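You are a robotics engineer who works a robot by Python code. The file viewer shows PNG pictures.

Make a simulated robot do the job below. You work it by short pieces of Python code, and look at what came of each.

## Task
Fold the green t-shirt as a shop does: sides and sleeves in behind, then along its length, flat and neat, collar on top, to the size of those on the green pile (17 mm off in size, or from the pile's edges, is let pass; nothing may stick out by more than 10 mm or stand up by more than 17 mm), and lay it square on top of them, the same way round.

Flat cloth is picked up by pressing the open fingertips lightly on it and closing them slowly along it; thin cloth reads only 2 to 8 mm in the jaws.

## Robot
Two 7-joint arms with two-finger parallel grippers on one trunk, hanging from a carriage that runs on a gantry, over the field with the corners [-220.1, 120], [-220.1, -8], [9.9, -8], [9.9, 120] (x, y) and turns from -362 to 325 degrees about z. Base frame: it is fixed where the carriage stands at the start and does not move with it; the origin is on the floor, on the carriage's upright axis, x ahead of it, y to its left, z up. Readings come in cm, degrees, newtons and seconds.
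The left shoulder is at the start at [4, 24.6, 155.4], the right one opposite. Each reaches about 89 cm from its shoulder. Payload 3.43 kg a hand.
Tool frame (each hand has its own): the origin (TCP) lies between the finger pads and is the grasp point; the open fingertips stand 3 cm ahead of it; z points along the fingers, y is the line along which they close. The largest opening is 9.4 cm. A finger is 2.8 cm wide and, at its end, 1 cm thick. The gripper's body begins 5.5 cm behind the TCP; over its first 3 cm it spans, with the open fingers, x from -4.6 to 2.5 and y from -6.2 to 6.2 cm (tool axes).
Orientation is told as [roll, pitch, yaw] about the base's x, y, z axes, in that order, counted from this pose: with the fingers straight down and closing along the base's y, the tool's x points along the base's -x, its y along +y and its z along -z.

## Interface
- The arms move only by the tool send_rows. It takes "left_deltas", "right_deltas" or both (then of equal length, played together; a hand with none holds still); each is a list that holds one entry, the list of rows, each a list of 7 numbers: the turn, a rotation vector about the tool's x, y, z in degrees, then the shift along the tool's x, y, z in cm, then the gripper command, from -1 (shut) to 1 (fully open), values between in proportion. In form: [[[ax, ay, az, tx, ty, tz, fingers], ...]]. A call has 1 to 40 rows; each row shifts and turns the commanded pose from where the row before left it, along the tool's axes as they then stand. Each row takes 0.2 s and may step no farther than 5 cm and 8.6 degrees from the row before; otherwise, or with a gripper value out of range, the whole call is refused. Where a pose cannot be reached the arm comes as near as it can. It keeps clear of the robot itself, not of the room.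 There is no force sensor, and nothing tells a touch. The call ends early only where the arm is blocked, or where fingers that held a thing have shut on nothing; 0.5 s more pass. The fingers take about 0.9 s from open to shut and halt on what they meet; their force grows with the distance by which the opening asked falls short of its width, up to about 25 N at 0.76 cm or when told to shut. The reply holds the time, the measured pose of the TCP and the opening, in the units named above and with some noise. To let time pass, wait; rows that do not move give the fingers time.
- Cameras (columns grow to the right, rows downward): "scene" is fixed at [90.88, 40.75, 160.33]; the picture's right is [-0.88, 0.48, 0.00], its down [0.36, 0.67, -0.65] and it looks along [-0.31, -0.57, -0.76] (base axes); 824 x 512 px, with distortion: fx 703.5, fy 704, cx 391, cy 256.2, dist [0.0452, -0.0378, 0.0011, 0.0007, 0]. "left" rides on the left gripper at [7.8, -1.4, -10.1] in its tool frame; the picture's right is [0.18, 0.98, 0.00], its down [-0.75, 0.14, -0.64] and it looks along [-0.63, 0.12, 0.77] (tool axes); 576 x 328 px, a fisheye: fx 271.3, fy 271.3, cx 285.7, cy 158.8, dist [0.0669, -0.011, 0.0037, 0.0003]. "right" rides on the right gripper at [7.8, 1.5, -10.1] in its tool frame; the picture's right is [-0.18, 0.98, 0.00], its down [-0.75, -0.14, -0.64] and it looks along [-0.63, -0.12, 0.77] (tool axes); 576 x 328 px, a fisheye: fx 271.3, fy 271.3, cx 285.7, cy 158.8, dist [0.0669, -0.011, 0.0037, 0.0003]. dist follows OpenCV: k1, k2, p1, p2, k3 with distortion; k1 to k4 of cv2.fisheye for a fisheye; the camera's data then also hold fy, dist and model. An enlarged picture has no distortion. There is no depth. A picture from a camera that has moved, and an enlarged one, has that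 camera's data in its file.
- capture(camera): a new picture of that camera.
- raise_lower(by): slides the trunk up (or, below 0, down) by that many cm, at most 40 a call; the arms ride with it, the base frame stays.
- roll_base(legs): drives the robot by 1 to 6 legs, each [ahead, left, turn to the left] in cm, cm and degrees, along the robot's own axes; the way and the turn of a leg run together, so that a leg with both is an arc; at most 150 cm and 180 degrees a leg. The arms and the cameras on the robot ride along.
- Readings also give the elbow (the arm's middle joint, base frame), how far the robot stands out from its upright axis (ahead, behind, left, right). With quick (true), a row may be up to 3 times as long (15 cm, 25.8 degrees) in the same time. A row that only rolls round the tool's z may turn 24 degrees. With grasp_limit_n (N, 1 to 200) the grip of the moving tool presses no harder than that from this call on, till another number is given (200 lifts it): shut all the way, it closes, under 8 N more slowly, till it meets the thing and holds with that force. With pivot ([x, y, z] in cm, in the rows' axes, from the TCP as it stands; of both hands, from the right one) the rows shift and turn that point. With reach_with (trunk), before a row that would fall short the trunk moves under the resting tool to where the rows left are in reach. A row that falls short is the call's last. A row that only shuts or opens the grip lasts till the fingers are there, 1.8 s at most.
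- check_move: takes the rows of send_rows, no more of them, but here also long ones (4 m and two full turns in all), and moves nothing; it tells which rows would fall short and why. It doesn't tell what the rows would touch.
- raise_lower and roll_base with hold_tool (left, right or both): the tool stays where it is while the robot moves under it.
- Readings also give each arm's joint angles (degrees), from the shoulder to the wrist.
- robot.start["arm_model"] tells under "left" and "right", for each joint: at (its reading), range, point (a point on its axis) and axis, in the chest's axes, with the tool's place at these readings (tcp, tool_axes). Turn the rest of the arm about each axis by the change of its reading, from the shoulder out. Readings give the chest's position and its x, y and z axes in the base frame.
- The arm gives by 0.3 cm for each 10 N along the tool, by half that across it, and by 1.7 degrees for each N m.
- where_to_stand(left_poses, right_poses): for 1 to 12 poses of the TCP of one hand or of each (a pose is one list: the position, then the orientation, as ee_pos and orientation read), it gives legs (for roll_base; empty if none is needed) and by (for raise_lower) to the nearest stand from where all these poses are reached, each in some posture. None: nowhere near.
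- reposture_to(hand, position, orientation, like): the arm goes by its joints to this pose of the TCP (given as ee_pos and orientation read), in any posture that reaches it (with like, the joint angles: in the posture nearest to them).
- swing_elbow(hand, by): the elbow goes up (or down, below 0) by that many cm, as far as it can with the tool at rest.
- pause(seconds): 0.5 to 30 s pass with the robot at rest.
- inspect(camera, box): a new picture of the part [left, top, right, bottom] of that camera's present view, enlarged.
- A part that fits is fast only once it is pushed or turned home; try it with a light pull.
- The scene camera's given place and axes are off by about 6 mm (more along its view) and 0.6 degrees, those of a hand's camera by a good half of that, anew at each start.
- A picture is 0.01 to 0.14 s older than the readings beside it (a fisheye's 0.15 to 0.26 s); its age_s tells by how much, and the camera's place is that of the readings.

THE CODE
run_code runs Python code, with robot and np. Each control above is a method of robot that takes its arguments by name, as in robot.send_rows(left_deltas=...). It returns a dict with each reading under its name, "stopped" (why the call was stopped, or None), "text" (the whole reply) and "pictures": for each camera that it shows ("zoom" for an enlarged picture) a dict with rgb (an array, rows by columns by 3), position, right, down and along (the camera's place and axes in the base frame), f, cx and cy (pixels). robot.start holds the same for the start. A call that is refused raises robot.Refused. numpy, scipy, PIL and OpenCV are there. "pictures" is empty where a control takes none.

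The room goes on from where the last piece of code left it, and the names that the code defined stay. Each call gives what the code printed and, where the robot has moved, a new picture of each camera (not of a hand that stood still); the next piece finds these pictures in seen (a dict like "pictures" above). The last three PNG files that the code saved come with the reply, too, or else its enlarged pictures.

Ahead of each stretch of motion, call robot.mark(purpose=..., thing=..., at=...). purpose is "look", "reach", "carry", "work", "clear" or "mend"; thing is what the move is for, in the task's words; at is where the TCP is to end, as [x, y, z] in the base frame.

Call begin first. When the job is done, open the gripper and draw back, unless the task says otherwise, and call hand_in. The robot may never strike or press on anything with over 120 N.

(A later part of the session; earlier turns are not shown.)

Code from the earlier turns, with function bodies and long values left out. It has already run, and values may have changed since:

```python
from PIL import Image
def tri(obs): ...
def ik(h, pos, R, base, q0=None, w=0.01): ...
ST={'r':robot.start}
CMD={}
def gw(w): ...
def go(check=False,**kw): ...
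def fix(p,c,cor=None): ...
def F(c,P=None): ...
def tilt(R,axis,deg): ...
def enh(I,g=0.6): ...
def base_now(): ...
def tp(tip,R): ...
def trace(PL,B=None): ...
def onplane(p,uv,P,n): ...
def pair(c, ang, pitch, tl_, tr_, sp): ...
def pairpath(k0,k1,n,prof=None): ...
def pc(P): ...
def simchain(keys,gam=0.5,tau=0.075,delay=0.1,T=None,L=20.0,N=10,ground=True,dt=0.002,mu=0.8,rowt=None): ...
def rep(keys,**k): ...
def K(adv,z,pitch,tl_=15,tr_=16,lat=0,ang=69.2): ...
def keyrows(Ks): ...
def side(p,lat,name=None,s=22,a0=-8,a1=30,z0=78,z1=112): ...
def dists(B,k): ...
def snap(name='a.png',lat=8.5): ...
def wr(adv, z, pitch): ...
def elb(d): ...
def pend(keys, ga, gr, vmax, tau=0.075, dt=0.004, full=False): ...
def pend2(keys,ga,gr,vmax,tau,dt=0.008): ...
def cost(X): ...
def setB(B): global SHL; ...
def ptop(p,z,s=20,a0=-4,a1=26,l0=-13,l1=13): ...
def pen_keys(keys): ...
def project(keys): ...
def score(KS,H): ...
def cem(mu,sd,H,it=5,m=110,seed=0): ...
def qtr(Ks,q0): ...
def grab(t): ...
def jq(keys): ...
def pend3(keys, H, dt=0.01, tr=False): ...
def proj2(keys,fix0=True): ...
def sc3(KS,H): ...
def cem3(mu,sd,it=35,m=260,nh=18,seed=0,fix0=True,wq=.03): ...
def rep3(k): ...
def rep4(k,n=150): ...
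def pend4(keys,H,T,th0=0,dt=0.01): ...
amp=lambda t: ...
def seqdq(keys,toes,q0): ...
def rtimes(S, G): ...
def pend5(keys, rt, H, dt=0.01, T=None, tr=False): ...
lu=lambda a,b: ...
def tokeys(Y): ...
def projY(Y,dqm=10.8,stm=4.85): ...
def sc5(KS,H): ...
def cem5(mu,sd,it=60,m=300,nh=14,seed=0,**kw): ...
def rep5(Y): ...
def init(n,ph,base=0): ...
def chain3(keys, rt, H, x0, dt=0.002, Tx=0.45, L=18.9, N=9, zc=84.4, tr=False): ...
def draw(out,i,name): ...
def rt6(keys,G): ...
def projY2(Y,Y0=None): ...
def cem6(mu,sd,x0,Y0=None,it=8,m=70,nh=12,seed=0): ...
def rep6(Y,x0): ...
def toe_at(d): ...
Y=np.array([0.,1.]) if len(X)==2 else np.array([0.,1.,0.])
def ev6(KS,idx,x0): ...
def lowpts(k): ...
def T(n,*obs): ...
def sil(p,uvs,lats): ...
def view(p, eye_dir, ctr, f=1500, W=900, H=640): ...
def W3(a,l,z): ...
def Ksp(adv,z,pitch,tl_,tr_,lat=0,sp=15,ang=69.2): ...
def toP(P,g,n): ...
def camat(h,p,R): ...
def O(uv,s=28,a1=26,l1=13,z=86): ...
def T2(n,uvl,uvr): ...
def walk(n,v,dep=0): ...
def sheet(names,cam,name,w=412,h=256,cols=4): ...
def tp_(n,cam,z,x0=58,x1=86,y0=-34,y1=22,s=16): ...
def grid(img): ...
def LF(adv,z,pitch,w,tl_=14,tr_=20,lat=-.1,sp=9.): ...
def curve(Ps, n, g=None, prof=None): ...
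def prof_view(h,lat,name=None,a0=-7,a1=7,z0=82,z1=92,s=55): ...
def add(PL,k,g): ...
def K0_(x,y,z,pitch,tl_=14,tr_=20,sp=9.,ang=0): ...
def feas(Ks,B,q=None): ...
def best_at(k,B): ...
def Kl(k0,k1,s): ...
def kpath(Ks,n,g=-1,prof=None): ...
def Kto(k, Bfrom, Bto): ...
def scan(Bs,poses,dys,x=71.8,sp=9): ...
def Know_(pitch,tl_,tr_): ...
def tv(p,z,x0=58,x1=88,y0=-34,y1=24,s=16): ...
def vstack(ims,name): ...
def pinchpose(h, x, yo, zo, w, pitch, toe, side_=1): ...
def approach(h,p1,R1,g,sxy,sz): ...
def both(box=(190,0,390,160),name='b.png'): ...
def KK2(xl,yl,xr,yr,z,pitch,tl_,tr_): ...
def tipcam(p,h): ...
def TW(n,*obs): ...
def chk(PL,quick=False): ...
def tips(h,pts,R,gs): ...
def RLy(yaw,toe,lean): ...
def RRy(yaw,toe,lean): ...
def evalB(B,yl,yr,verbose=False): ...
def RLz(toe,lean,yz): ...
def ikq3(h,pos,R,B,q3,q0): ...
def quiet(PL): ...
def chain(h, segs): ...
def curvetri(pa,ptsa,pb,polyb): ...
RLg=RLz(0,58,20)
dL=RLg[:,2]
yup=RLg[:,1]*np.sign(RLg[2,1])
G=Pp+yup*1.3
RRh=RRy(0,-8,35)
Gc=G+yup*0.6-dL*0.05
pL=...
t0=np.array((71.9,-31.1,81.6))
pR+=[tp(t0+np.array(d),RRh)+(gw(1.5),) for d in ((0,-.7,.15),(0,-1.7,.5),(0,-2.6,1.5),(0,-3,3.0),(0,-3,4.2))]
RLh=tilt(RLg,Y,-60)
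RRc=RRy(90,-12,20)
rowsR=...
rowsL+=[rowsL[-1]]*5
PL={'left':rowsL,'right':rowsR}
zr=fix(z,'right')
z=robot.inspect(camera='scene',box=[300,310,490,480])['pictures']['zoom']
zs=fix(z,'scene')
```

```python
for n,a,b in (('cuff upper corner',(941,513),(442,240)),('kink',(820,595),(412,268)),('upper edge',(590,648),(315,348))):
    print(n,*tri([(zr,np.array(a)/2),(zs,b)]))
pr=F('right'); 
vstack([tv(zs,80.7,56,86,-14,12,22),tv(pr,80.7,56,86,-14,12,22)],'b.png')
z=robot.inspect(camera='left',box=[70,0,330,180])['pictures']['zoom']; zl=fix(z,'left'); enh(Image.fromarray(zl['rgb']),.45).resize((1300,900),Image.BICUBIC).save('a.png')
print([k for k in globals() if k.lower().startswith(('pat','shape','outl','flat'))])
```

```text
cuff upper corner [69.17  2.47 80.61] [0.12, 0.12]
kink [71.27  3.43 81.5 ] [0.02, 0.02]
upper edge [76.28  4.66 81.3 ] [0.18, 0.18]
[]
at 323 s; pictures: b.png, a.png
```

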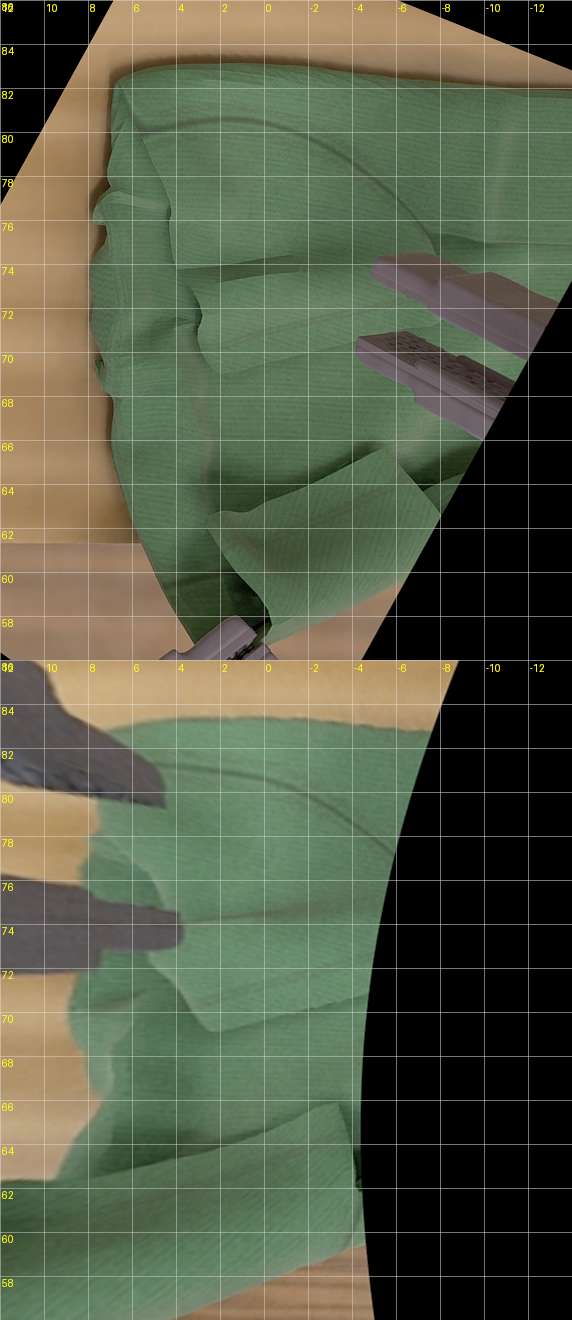

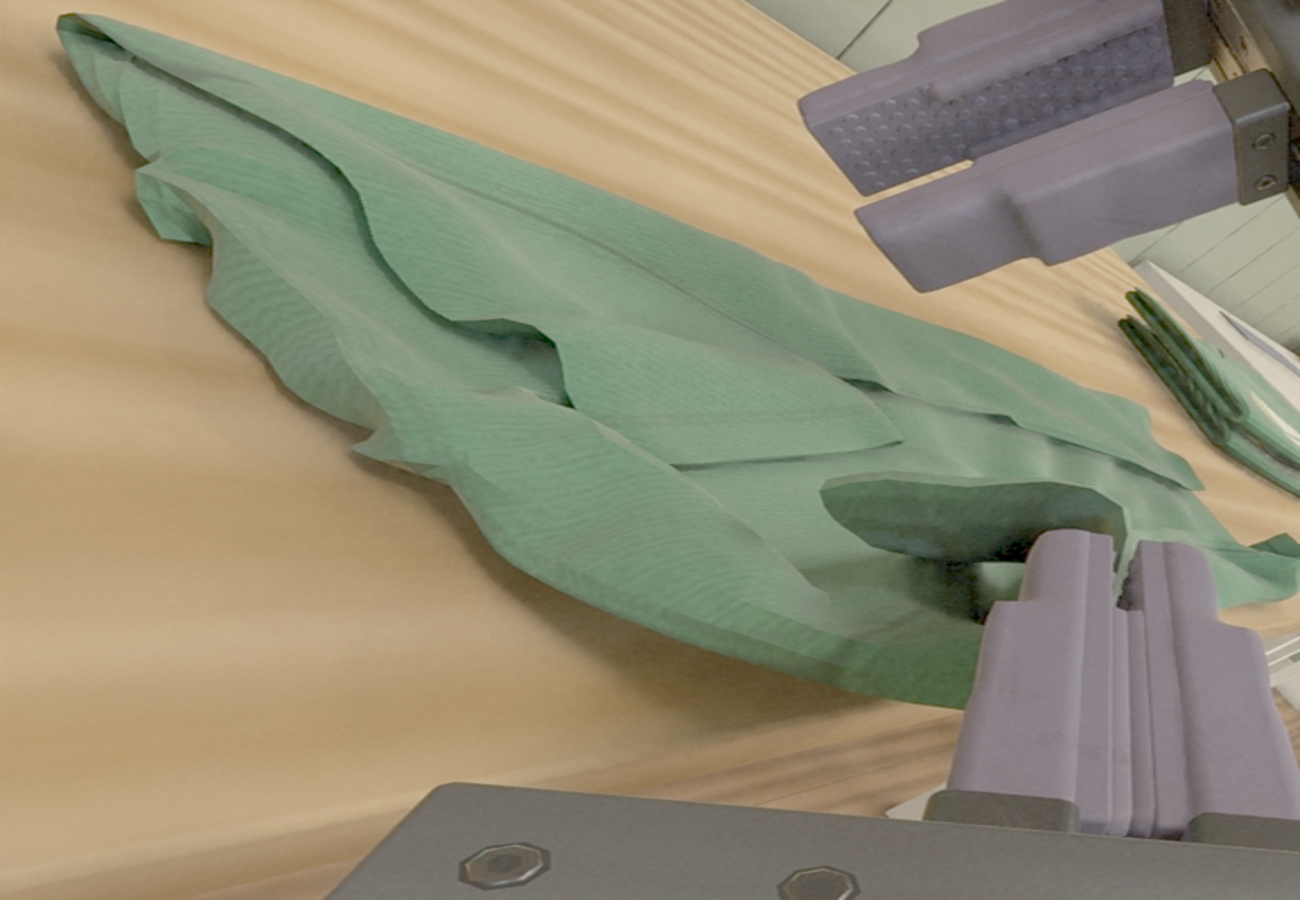

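```python
RRc=RRy(90,-6,15); t0=np.array((72.4,1.0,80.85))
rows=chain('right',[([tp(t0+[0,-0.8,3.5],RRc),tp(t0,RRc)],7,gw(3.0))])
rows+=[tp(t0+[0,0,-0.13*k/4],RRc)+(g,) for k,g in ((0,gw(3.0)),(1,gw(2.3)),(2,gw(1.7)),(3,gw(1.2)),(4,-1),(4,-1),(4,-1),(4,-1),(4,-1))]
robot.mark(purpose='reach',thing='green t-shirt (far sleeve)',at=list(rows[-1][0]))
PL={'right':rows}
if chk(PL): go(**PL)
z=robot.inspect(camera='left',box=[70,0,330,180])['pictures']['zoom']; zl=fix(z,'left'); enh(Image.fromarray(zl['rgb']),.45).resize((1300,900),Image.BICUBIC).save('a.png')
```

```text
every row is in reach {'right': (1.5, 2.2)}
t 327.6 stopped None chest [9.91, -7.69, 123.62] base [9.87, -7.71, -3.4]
  left [58.01, 6.1, 87.63] [88.5, 54.5, -143.8] w 0.21 q [-9.4, 35.6, -14.2, 104.3, -24.1, 18.2, -118.8]
  right [72.16, 0.11, 83.77] [-6.3, -15.0, 90.0] w 0.48 q [81.2, -21.4, -126.7, 23.5, -49.2, 30.0, 59.2]
  err right [ 0.07 -0.12  0.17]
at 328 s; pictures: scene, right, a.png
```

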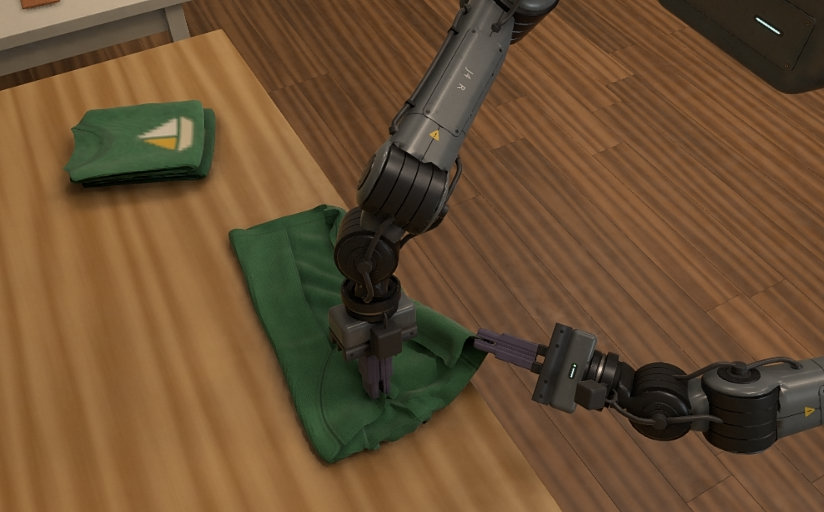

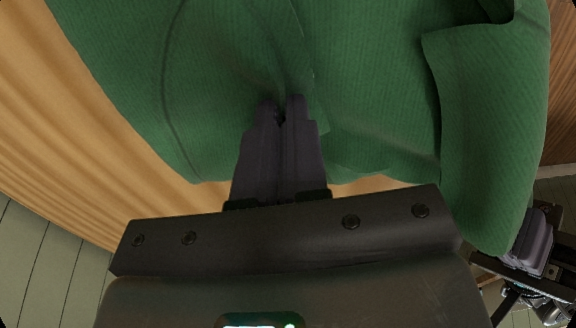

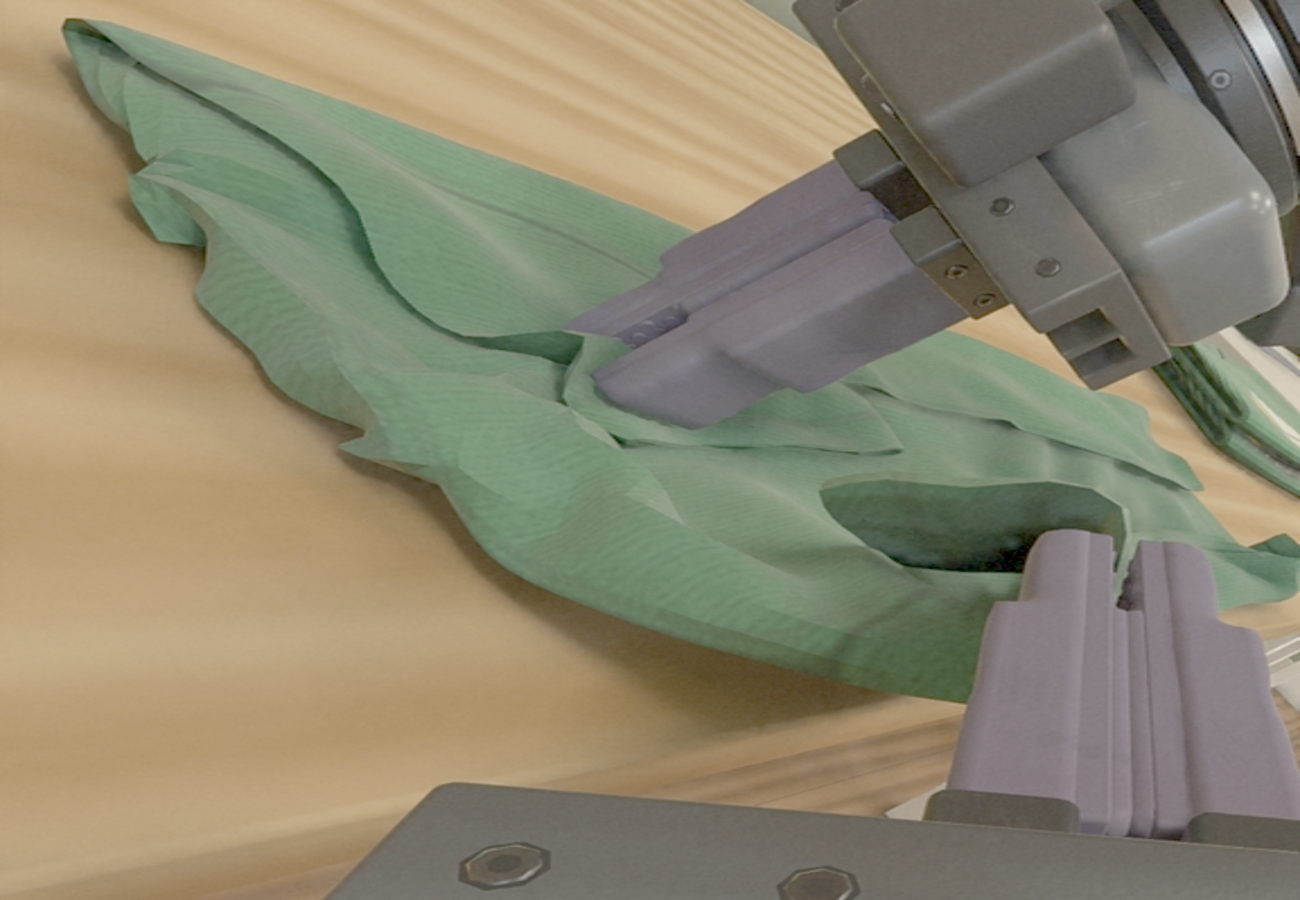

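```python
robot.mark(purpose='work',thing='green t-shirt (far flap: sleeve further in)',at=list(tp((68.3,1,83.0),RRc)[0]))
rows=chain('right',[([tp((72.6,1.0,84.5),RRc),tp((70,1.0,85),RRc),tp((68.6,1.0,83.6),RRc)],9,-1)])
PL={'right':rows}
trace(PL)
if chk(PL): go(**PL)
z=robot.inspect(camera='left',box=[70,0,330,180])['pictures']['zoom']; zl=fix(z,'left'); enh(Image.fromarray(zl['rgb']),.45).resize((1300,900),Image.BICUBIC).save('a.png')
def stv(name='b.png',z=80.7):
    zz=robot.inspect(camera='scene',box=[200,180,500,480])['pictures']['zoom']; q=fix(zz,'scene'); tv(q,z,56,88,-38,14,20).save(name); return q
zs=stv()
```

```text
[(8.3, 0), (9.4, 0), (9.4, 0), (8.7, 0), (7.8, 0), (7.9, 0), (7.0, 0), (7.3, 0), (6.1, 0)]
{'left': array([  -9.4,   35.6,  -14.2,  104.3,  -24.1,   18.2, -118.8]), 'right': array([  88.,  -10., -117.,   51.,  -51.,   16.,   66.])}
every row is in reach {'right': (1.1, 0.0)}
t 330.0 stopped None chest [9.89, -7.69, 123.62] base [9.87, -7.71, -3.4]
  left [57.98, 6.11, 87.62] [88.4, 54.5, -143.8] w 0.21 q [-9.4, 35.6, -14.2, 104.3, -24.1, 18.1, -118.8]
  right [68.34, 0.11, 86.47] [-5.9, -15.2, 89.8] w 0.48 q [86.7, -9.0, -112.4, 50.1, -54.4, 13.6, 62.9]
  err right [ 0.05 -0.12 -0.01]
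at 331 s; pictures: scene, right, a.png, b.png
```

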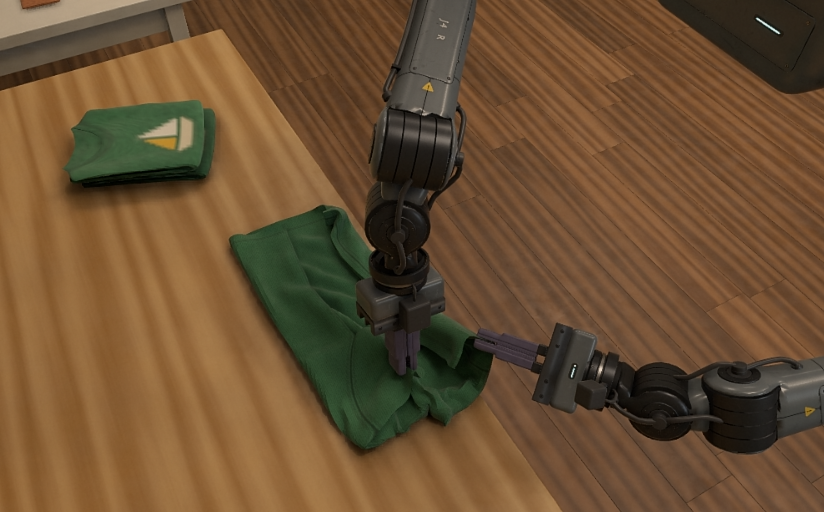

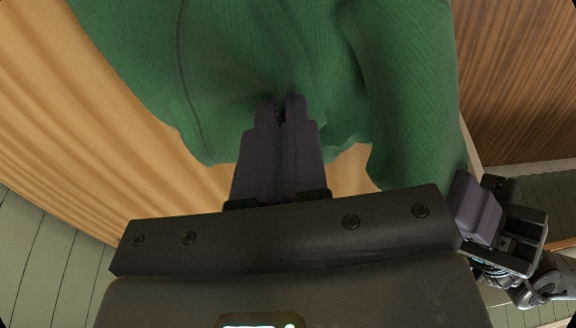

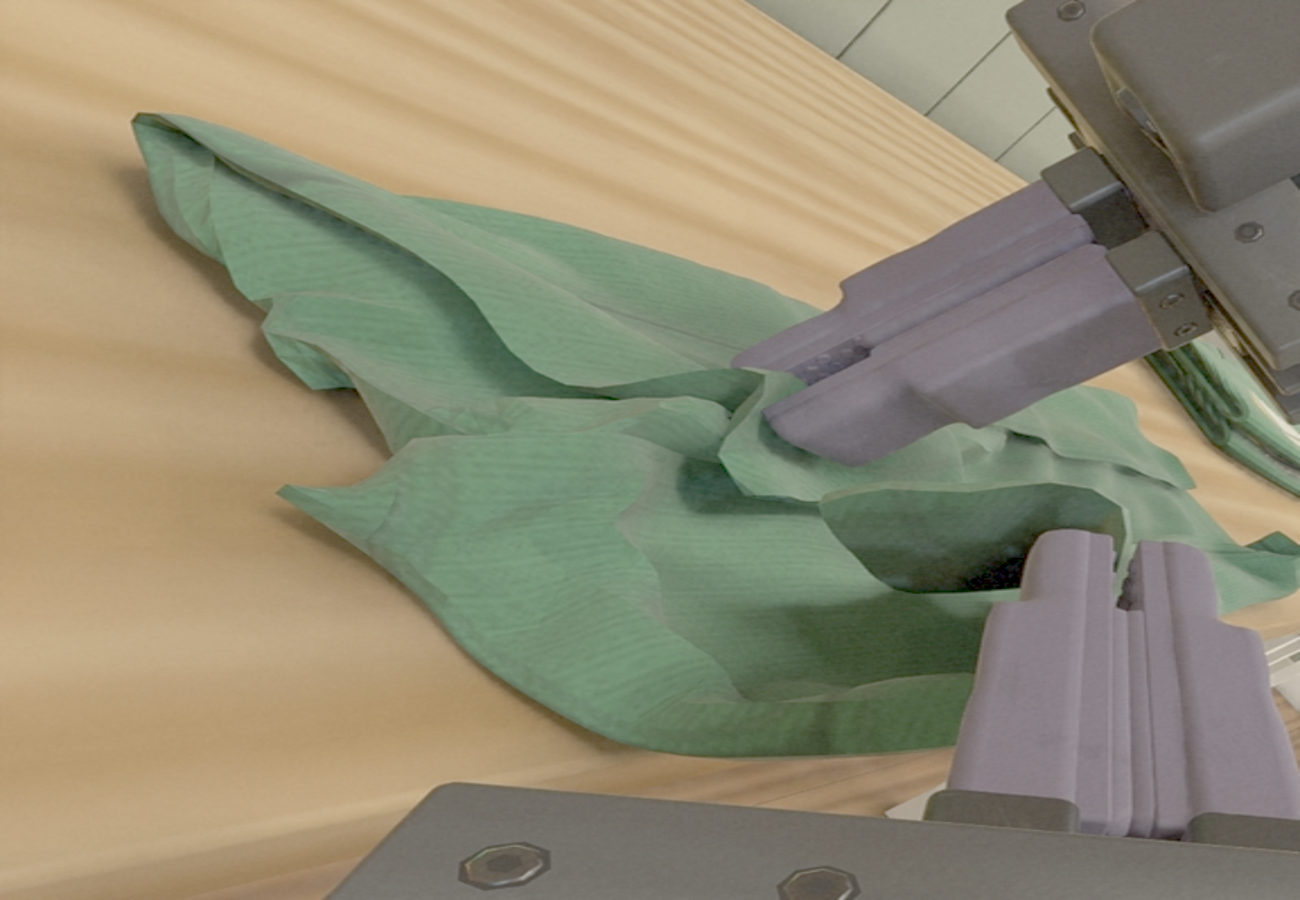

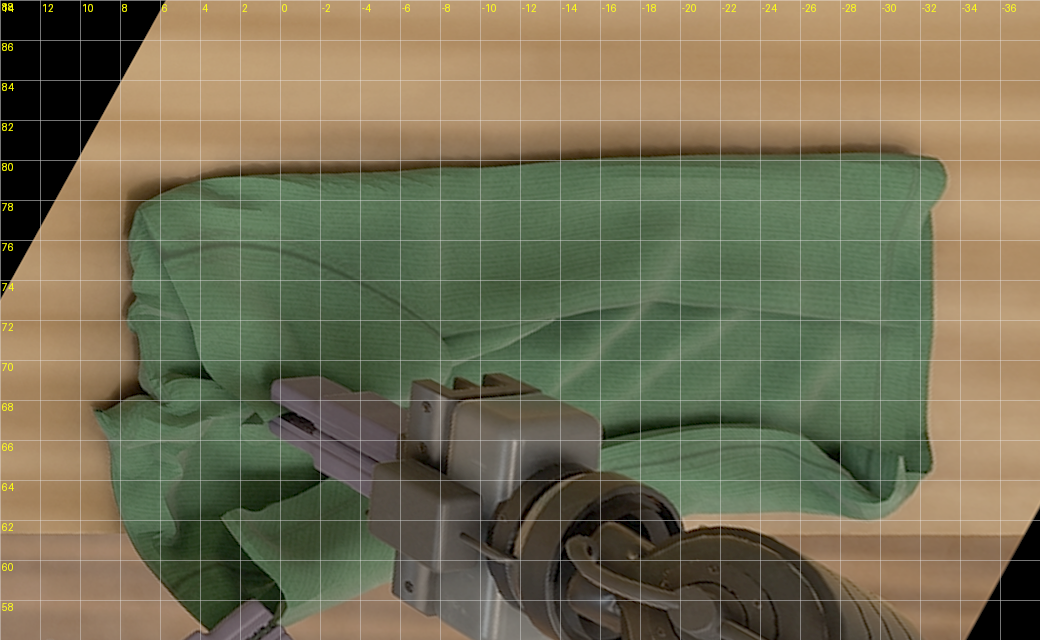

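```python
z=robot.inspect(camera='left',box=[170,45,266,125])['pictures']['zoom']; zl=fix(z,'left'); enh(Image.fromarray(zl['rgb']),.42).resize((1152,960),Image.BICUBIC).save('a.png')
z=robot.inspect(camera='scene',box=[350,330,490,450])['pictures']['zoom']; zs3=fix(z,'scene'); enh(Image.fromarray(zs3['rgb']),.45).save('c.png')
z=robot.inspect(camera='right',box=[220,20,400,200])['pictures']['zoom']; zr=fix(z,'right'); enh(Image.fromarray(zr['rgb']),.5).resize((900,900),Image.BICUBIC).save('b.png')
```

```text
at 331 s; pictures: a.png, c.png, b.png
```

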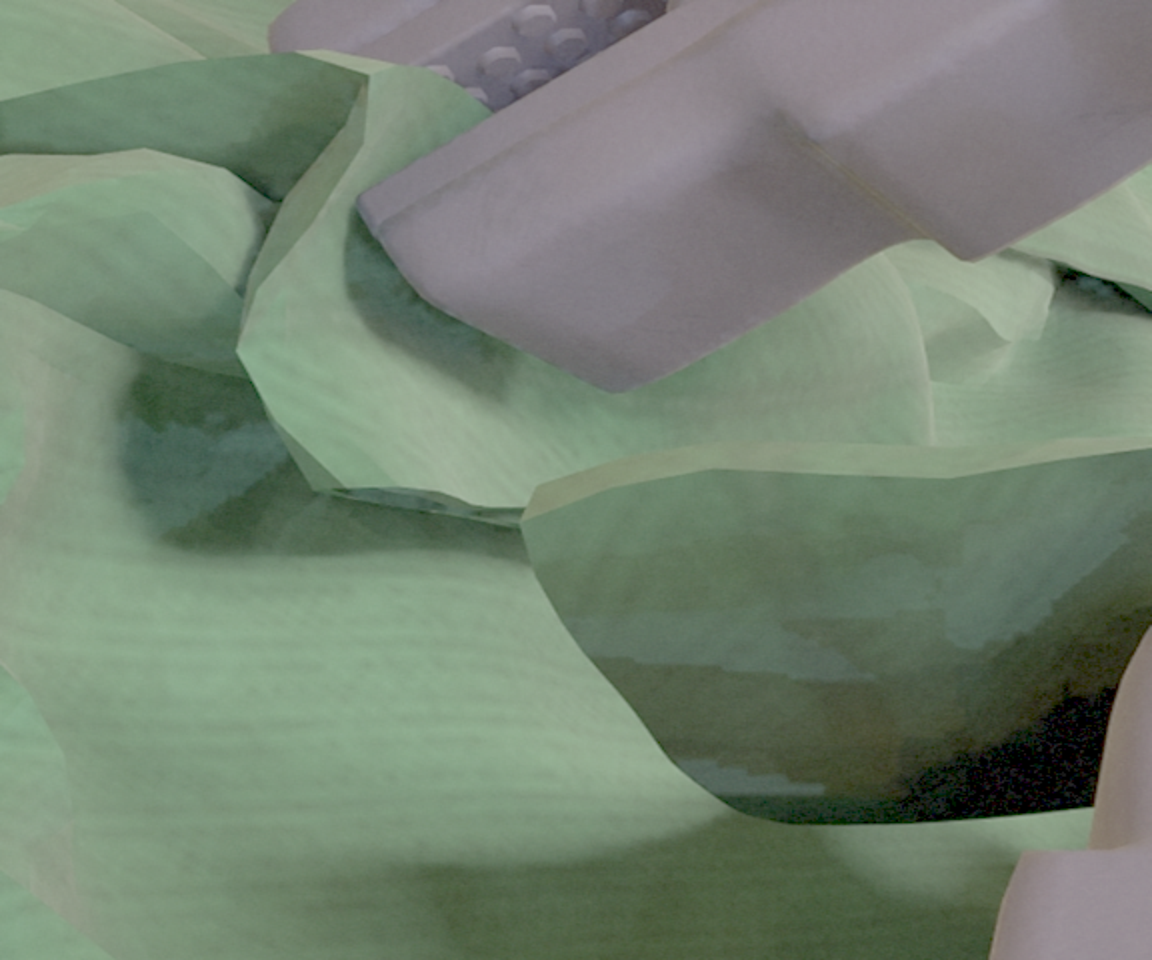

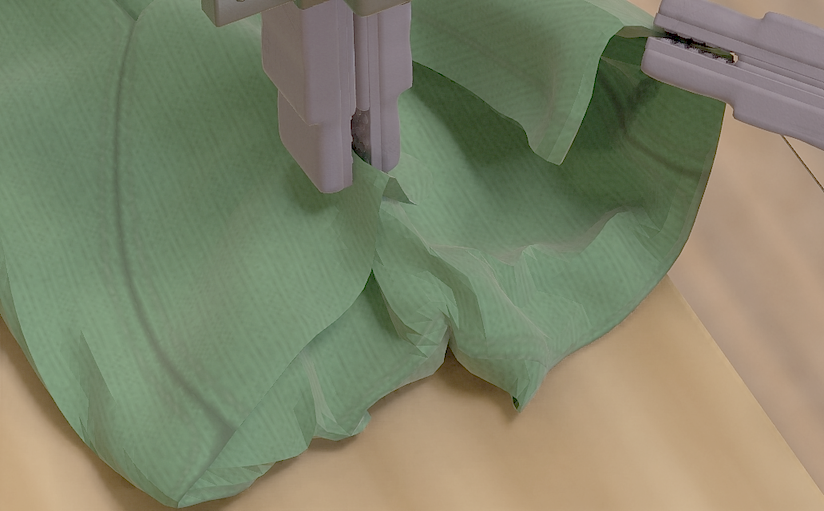

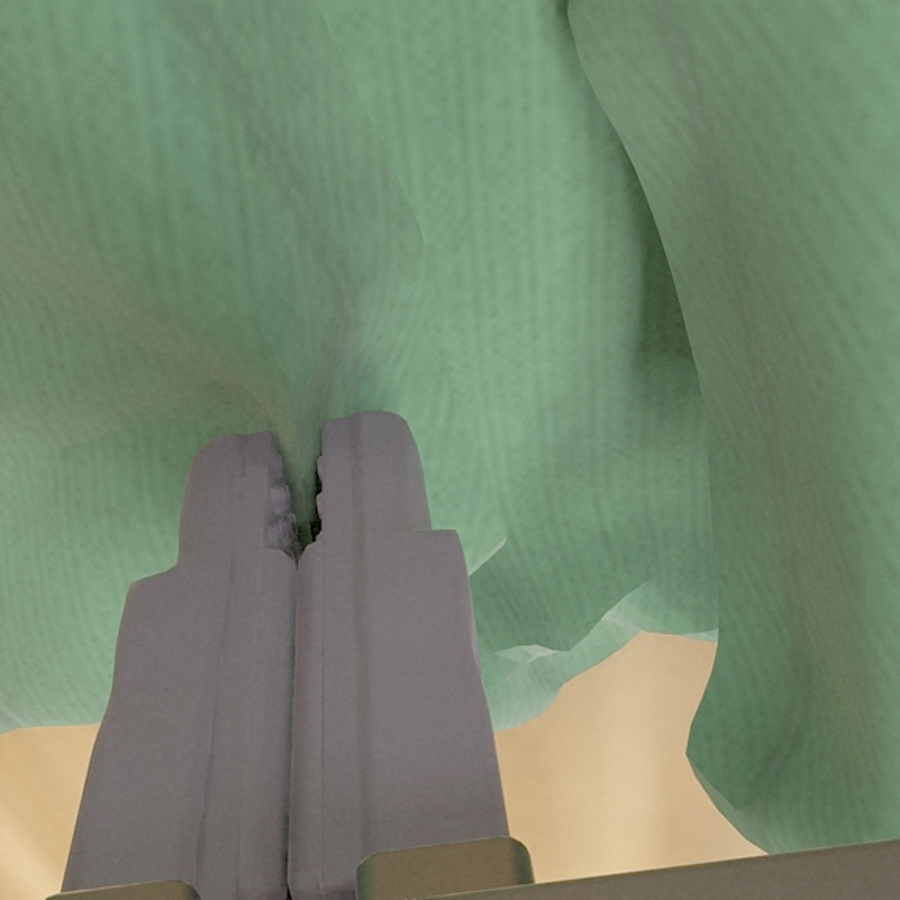

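```python
robot.mark(purpose='mend',thing='green t-shirt (body dragged with the far sleeve)',at=list(tp((72.0,1,84.8),RRc)[0]))
rows=chain('right',[([tp((70,1.0,84.8),RRc),tp((72.0,1.0,84.8),RRc)],6,-1)])
PL={'right':rows}
if chk(PL): go(**PL)
z=robot.inspect(camera='left',box=[70,0,330,180])['pictures']['zoom']; zl=fix(z,'left'); enh(Image.fromarray(zl['rgb']),.45).resize((1300,900),Image.BICUBIC).save('a.png')
zs=stv()
```

```text
every row is in reach {'right': (0.9, 0.0)}
t 332.4 stopped None chest [9.88, -7.69, 123.62] base [9.87, -7.71, -3.4]
  left [57.97, 6.11, 87.62] [88.4, 54.5, -143.8] w 0.21 q [-9.4, 35.6, -14.2, 104.3, -24.1, 18.2, -118.8]
  right [71.74, 0.14, 87.74] [-5.9, -15.2, 89.8] w 0.48 q [86.4, -16.6, -117.4, 33.0, -55.0, 24.0, 57.7]
  err right [ 0.05 -0.09  0.06]
at 334 s; pictures: scene, right, a.png, b.png
```

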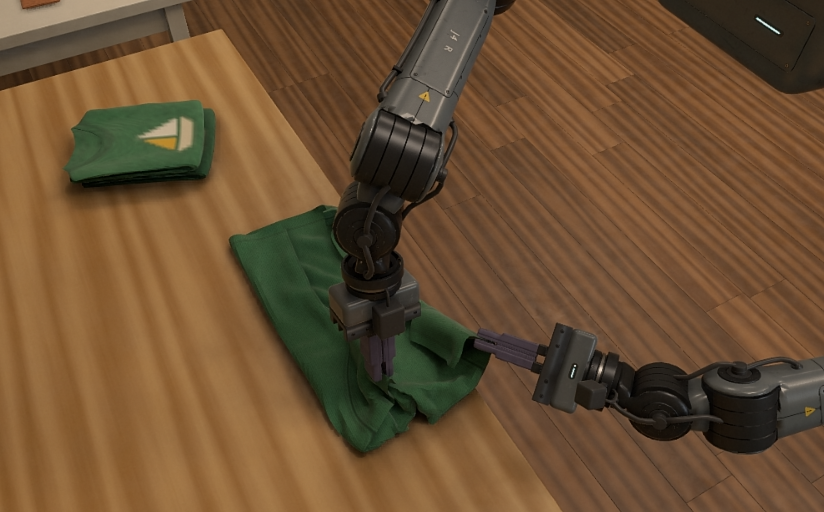

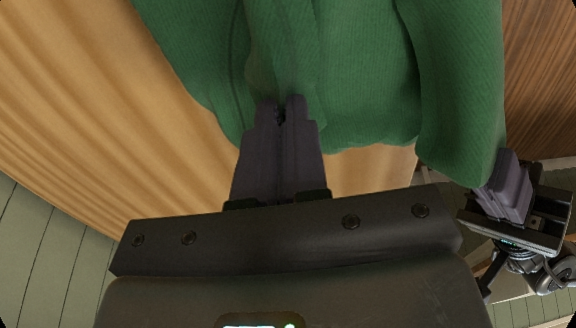

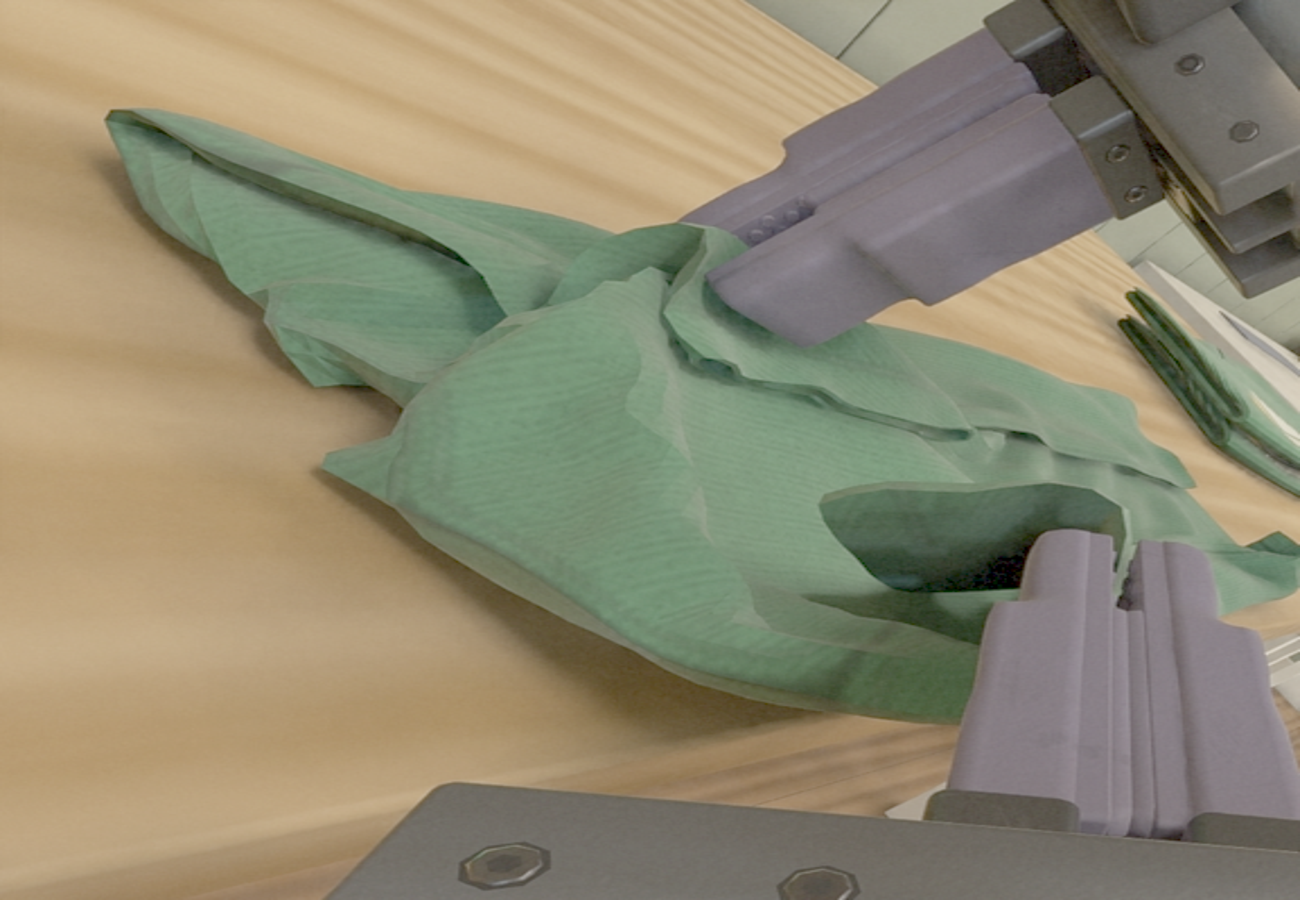

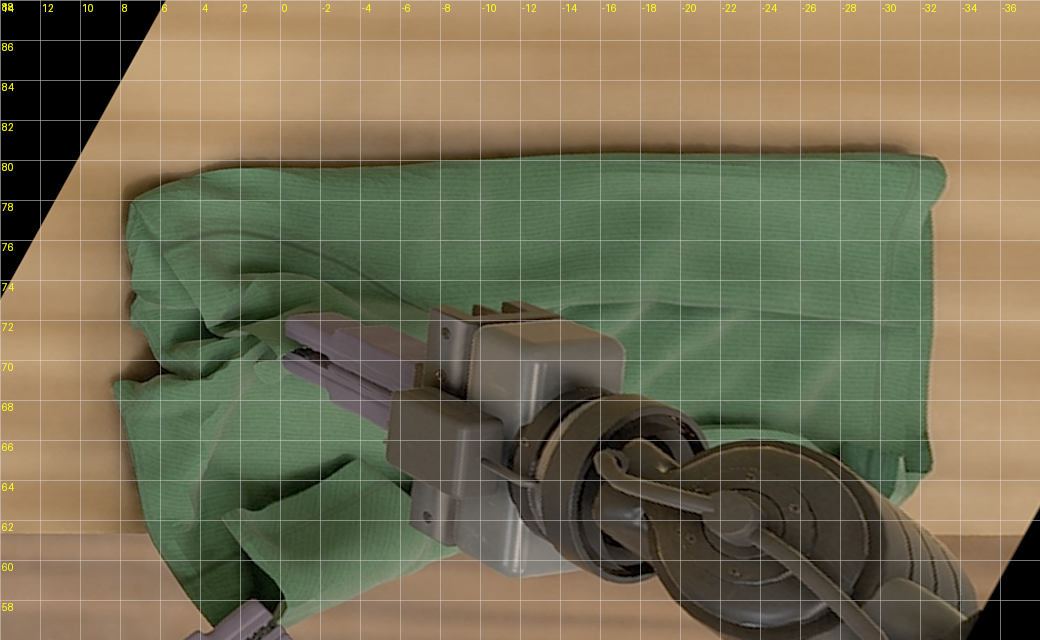

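```python
p0,R_=CMD['right']
go(right=[(p0,R_,gw(1.25))]*3)
z=robot.inspect(camera='left',box=[70,0,330,180])['pictures']['zoom']; zl=fix(z,'left'); enh(Image.fromarray(zl['rgb']),.45).resize((1300,900),Image.BICUBIC).save('a.png')
z=robot.inspect(camera='scene',box=[330,330,490,460])['pictures']['zoom']; zs3=fix(z,'scene'); enh(Image.fromarray(zs3['rgb']),.45).save('c.png')
```

```text
t 339.0 stopped None chest [9.89, -7.69, 123.62] base [9.87, -7.71, -3.4]
  left [57.97, 6.11, 87.62] [88.4, 54.5, -143.8] w 0.21 q [-9.4, 35.6, -14.2, 104.3, -24.1, 18.2, -118.8]
  right [71.74, 0.14, 87.74] [-5.9, -15.2, 89.8] w 1.26 q [86.4, -16.6, -117.3, 33.1, -55.0, 23.9, 57.8]
  err right [ 0.05 -0.09  0.06]
at 339 s; pictures: scene, right, a.png, c.png
```

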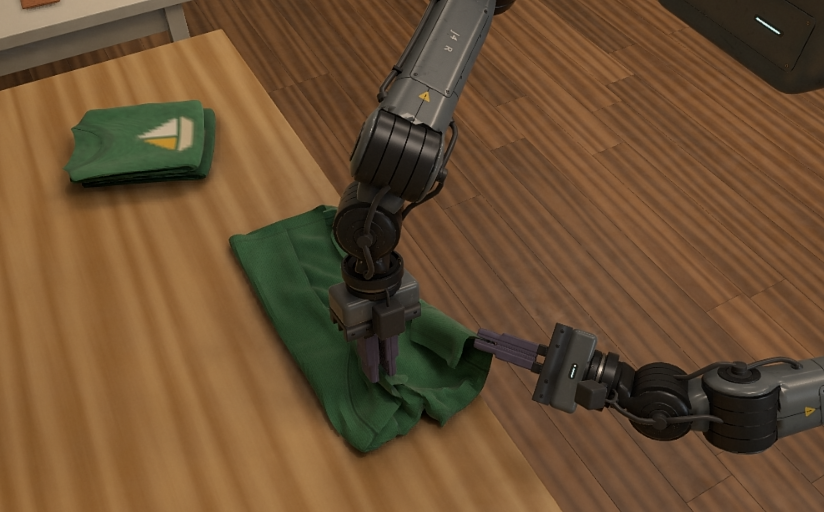

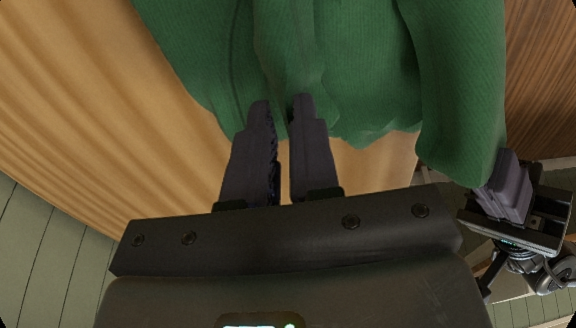

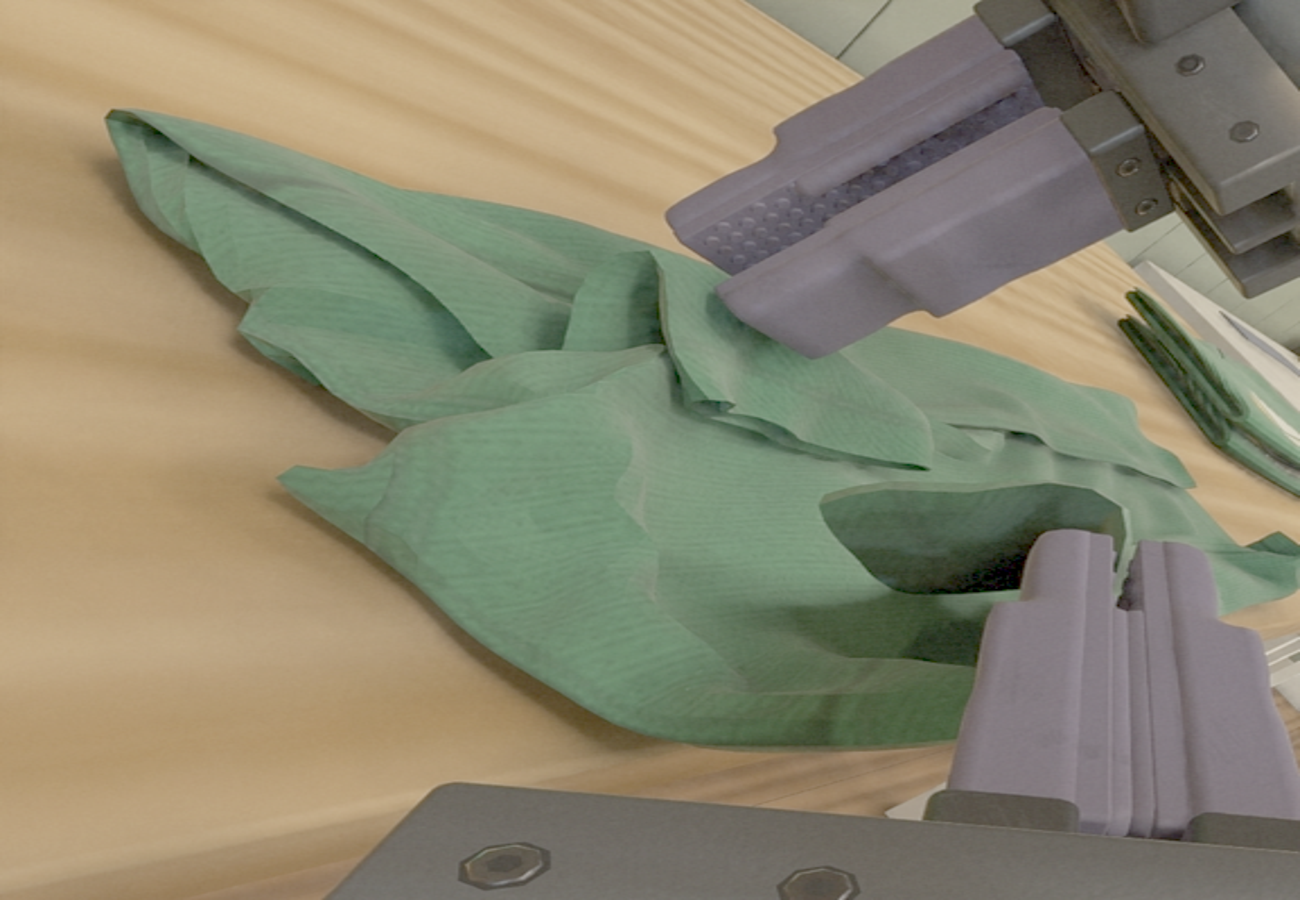

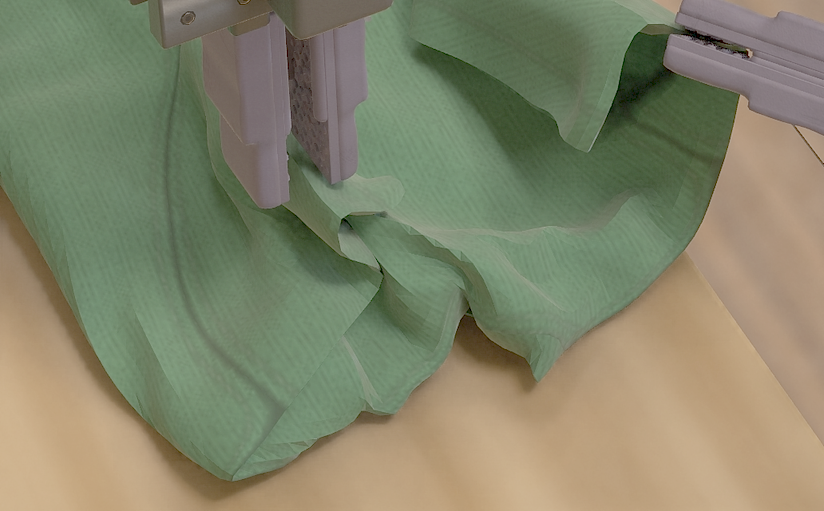

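```python
k2=np.array([576/1300,576/900])
for n,a,b in (('sleeve apex',(652,252),(343,220)),('cuff corner',(733,404),(403,190)),('cuff kink',(688,402),(386,212)),('near neck pt',(280,478),(537,382)),('far corner',(108,115),(232,480)),('far neck',(240,330),(395,414))):
    print(n,*tri([(zl,np.array(a)*k2),(zs3,b)]))
curvetri(zl,[np.array(p)*k2 for p in [(662,347),(600,350),(510,355)]],zs3,[(350,222),(385,225),(420,250),(460,285),(468,310)])
curvetri(zl,[np.array(p)*k2 for p in [(680,255),(715,268)]],zs3,[(343,220),(320,190),(300,160),(290,140)])
z=robot.inspect(camera='right',box=[220,20,400,200])['pictures']['zoom']; zr=fix(z,'right'); enh(Image.fromarray(zr['rgb']),.5).resize((900,900),Image.BICUBIC).save('b.png')
z=robot.inspect(camera='left',box=[160,25,270,115])['pictures']['zoom']; zl2=fix(z,'left'); enh(Image.fromarray(zl2['rgb']),.42).resize((1100,900),Image.BICUBIC).save('a.png')
```

```text
sleeve apex [71.65  3.45 85.39] [0.13, 0.13]
cuff corner [68.84  2.35 83.51] [0.29, 0.29]
cuff kink [69.53  2.45 82.79] [0.25, 0.25]
near neck pt [67.85  9.07 80.59] [0.09, 0.09]
far corner [77.86  7.68 81.39] [0.07, 0.07]
far neck [72.26  7.83 80.53] [0.08, 0.08]
[293.31692308 222.08      ] [70.89  2.53 83.36] [0.21, 0.21] [350. 222.]
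[265.84615385 224.        ] [69.85  4.35 83.65] [0.0, 0.0] [408. 241.]
[225.96923077 227.2       ] [69.19  6.24 83.53] [0.0, 0.0] [456. 282.]
[301.29230769 163.2       ] [71.83  2.61 85.48] [0.0, 0.0] [325. 196.]
[316.8  171.52] [71.86  1.75 85.42] [0.0, 0.0] [311. 176.]
at 339 s; pictures: b.png, a.png
```

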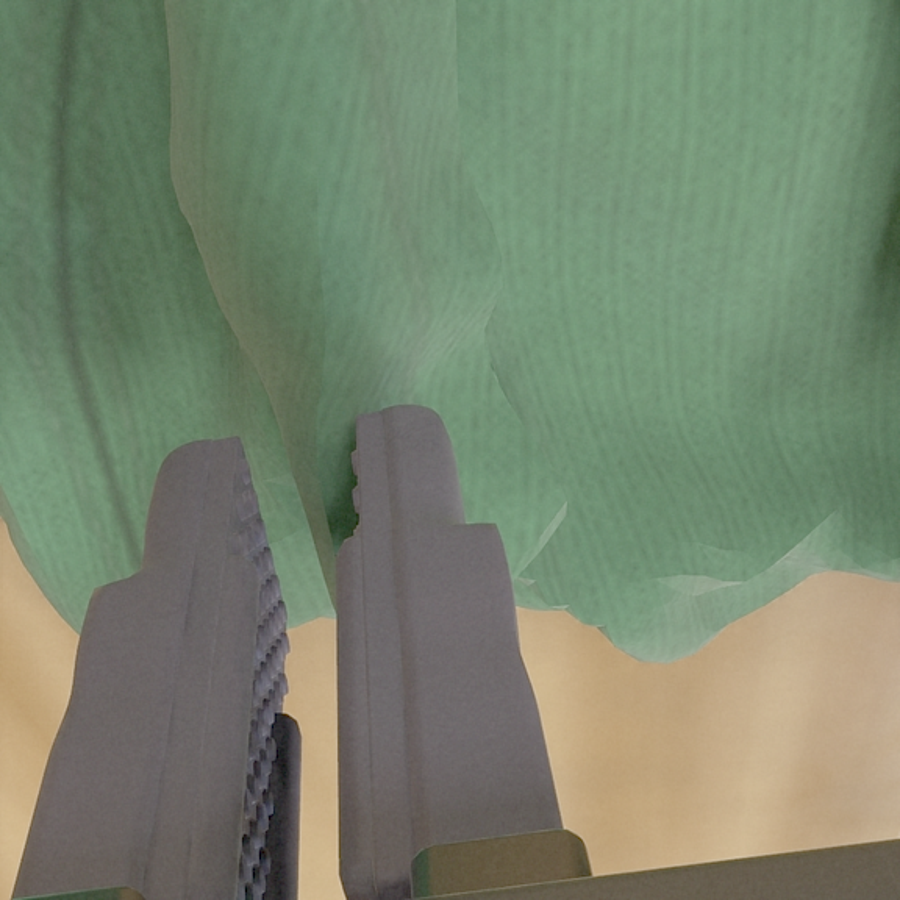

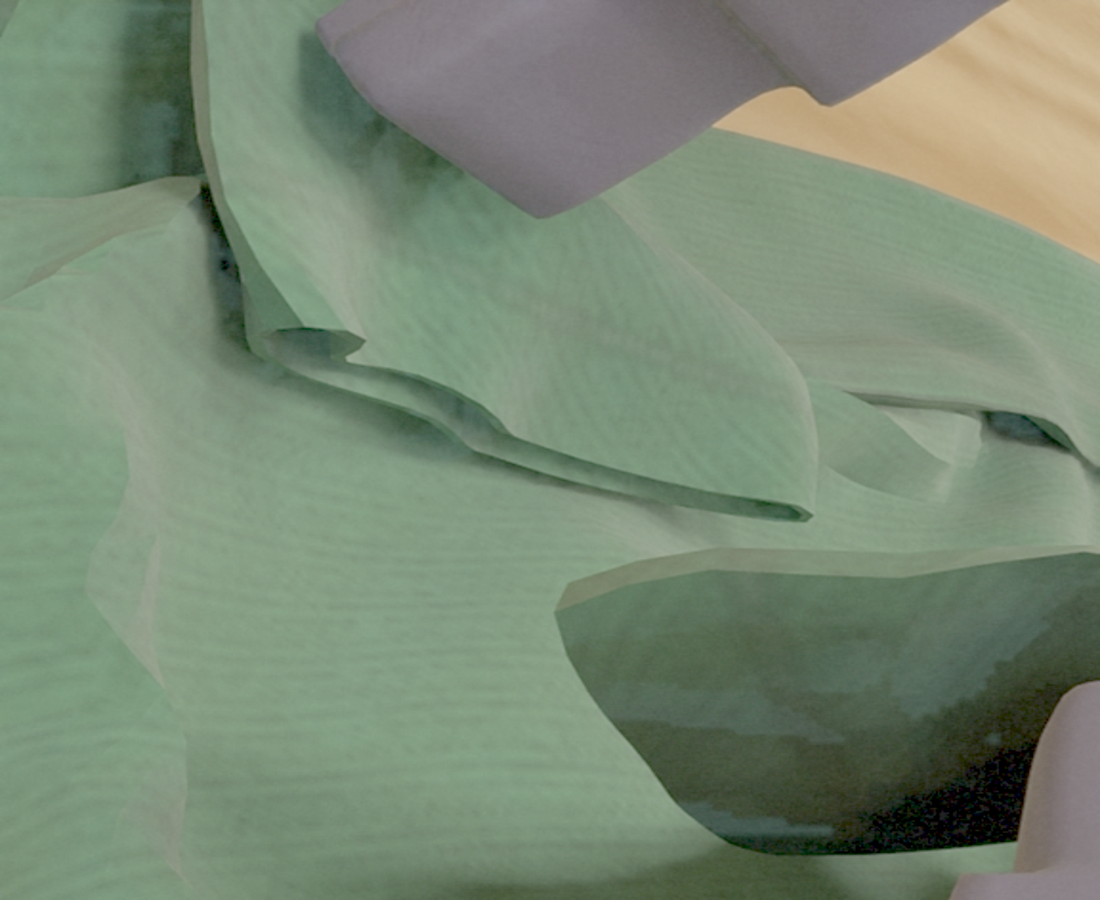

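```python
t0=np.array((71.8,2.0,84.3))
rows=[tp((71.9,1.2,84.85),RRc)+(gw(2.8),),tp((71.8,1.7,84.85),RRc)+(gw(2.8),),tp((71.8,2.0,84.6),RRc)+(gw(2.8),),tp(t0,RRc)+(gw(2.8),)]+[tp(t0,RRc)+(g,) for g in (gw(2.0),gw(1.3),-1,-1,-1,-1)]
PL={'right':rows}
robot.mark(purpose='mend',thing='green t-shirt (far sleeve alone)',at=list(rows[-1][0]))
if chk(PL): go(**PL)
z=robot.inspect(camera='left',box=[70,0,330,180])['pictures']['zoom']; zl=fix(z,'left'); enh(Image.fromarray(zl['rgb']),.45).resize((1300,900),Image.BICUBIC).save('a.png')
B=base_now(); qR=np.array(ST['r']['right_joint angles'])
for tip,toe,lean in (((80,2,91),-25,15),((85,2,91),-40,15),((88,2,89),-45,15),((90,2,87),-50,15)):
    print(tip,ik('right',*tp(tip,RRy(90,toe,lean)),B,q0=qR))
```

```text
every row is in reach {'right': (0.5, 0.0)}
t 342.0 stopped None chest [9.89, -7.69, 123.62] base [9.87, -7.71, -3.4]
  left [57.97, 6.11, 87.62] [88.4, 54.5, -143.8] w 0.21 q [-9.4, 35.6, -14.2, 104.3, -24.1, 18.2, -118.8]
  right [71.55, 1.12, 87.2] [-5.9, -15.2, 89.9] w 0.24 q [85.3, -19.1, -118.9, 29.7, -54.5, 25.3, 57.9]
  err right [ 0.06 -0.11  0.02]
(80, 2, 91) (array([  91.,  -17., -117.,   34.,  -47.,   10.,   62.]), 0.0, 0.0)
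(85, 2, 91) (array([  87.,  -19., -122.,   31.,  -37.,   -2.,   64.]), 0.0, 0.0)
(88, 2, 89) (array([  79.,  -22., -115.,   19.,  -31.,   -8.,   51.]), 0.91, 0.8)
(90, 2, 87) (array([ 61., -22., -44.,  19.,  -0., -31., -33.]), 1.69, 0.8)
at 342 s; pictures: scene, right, a.png
```

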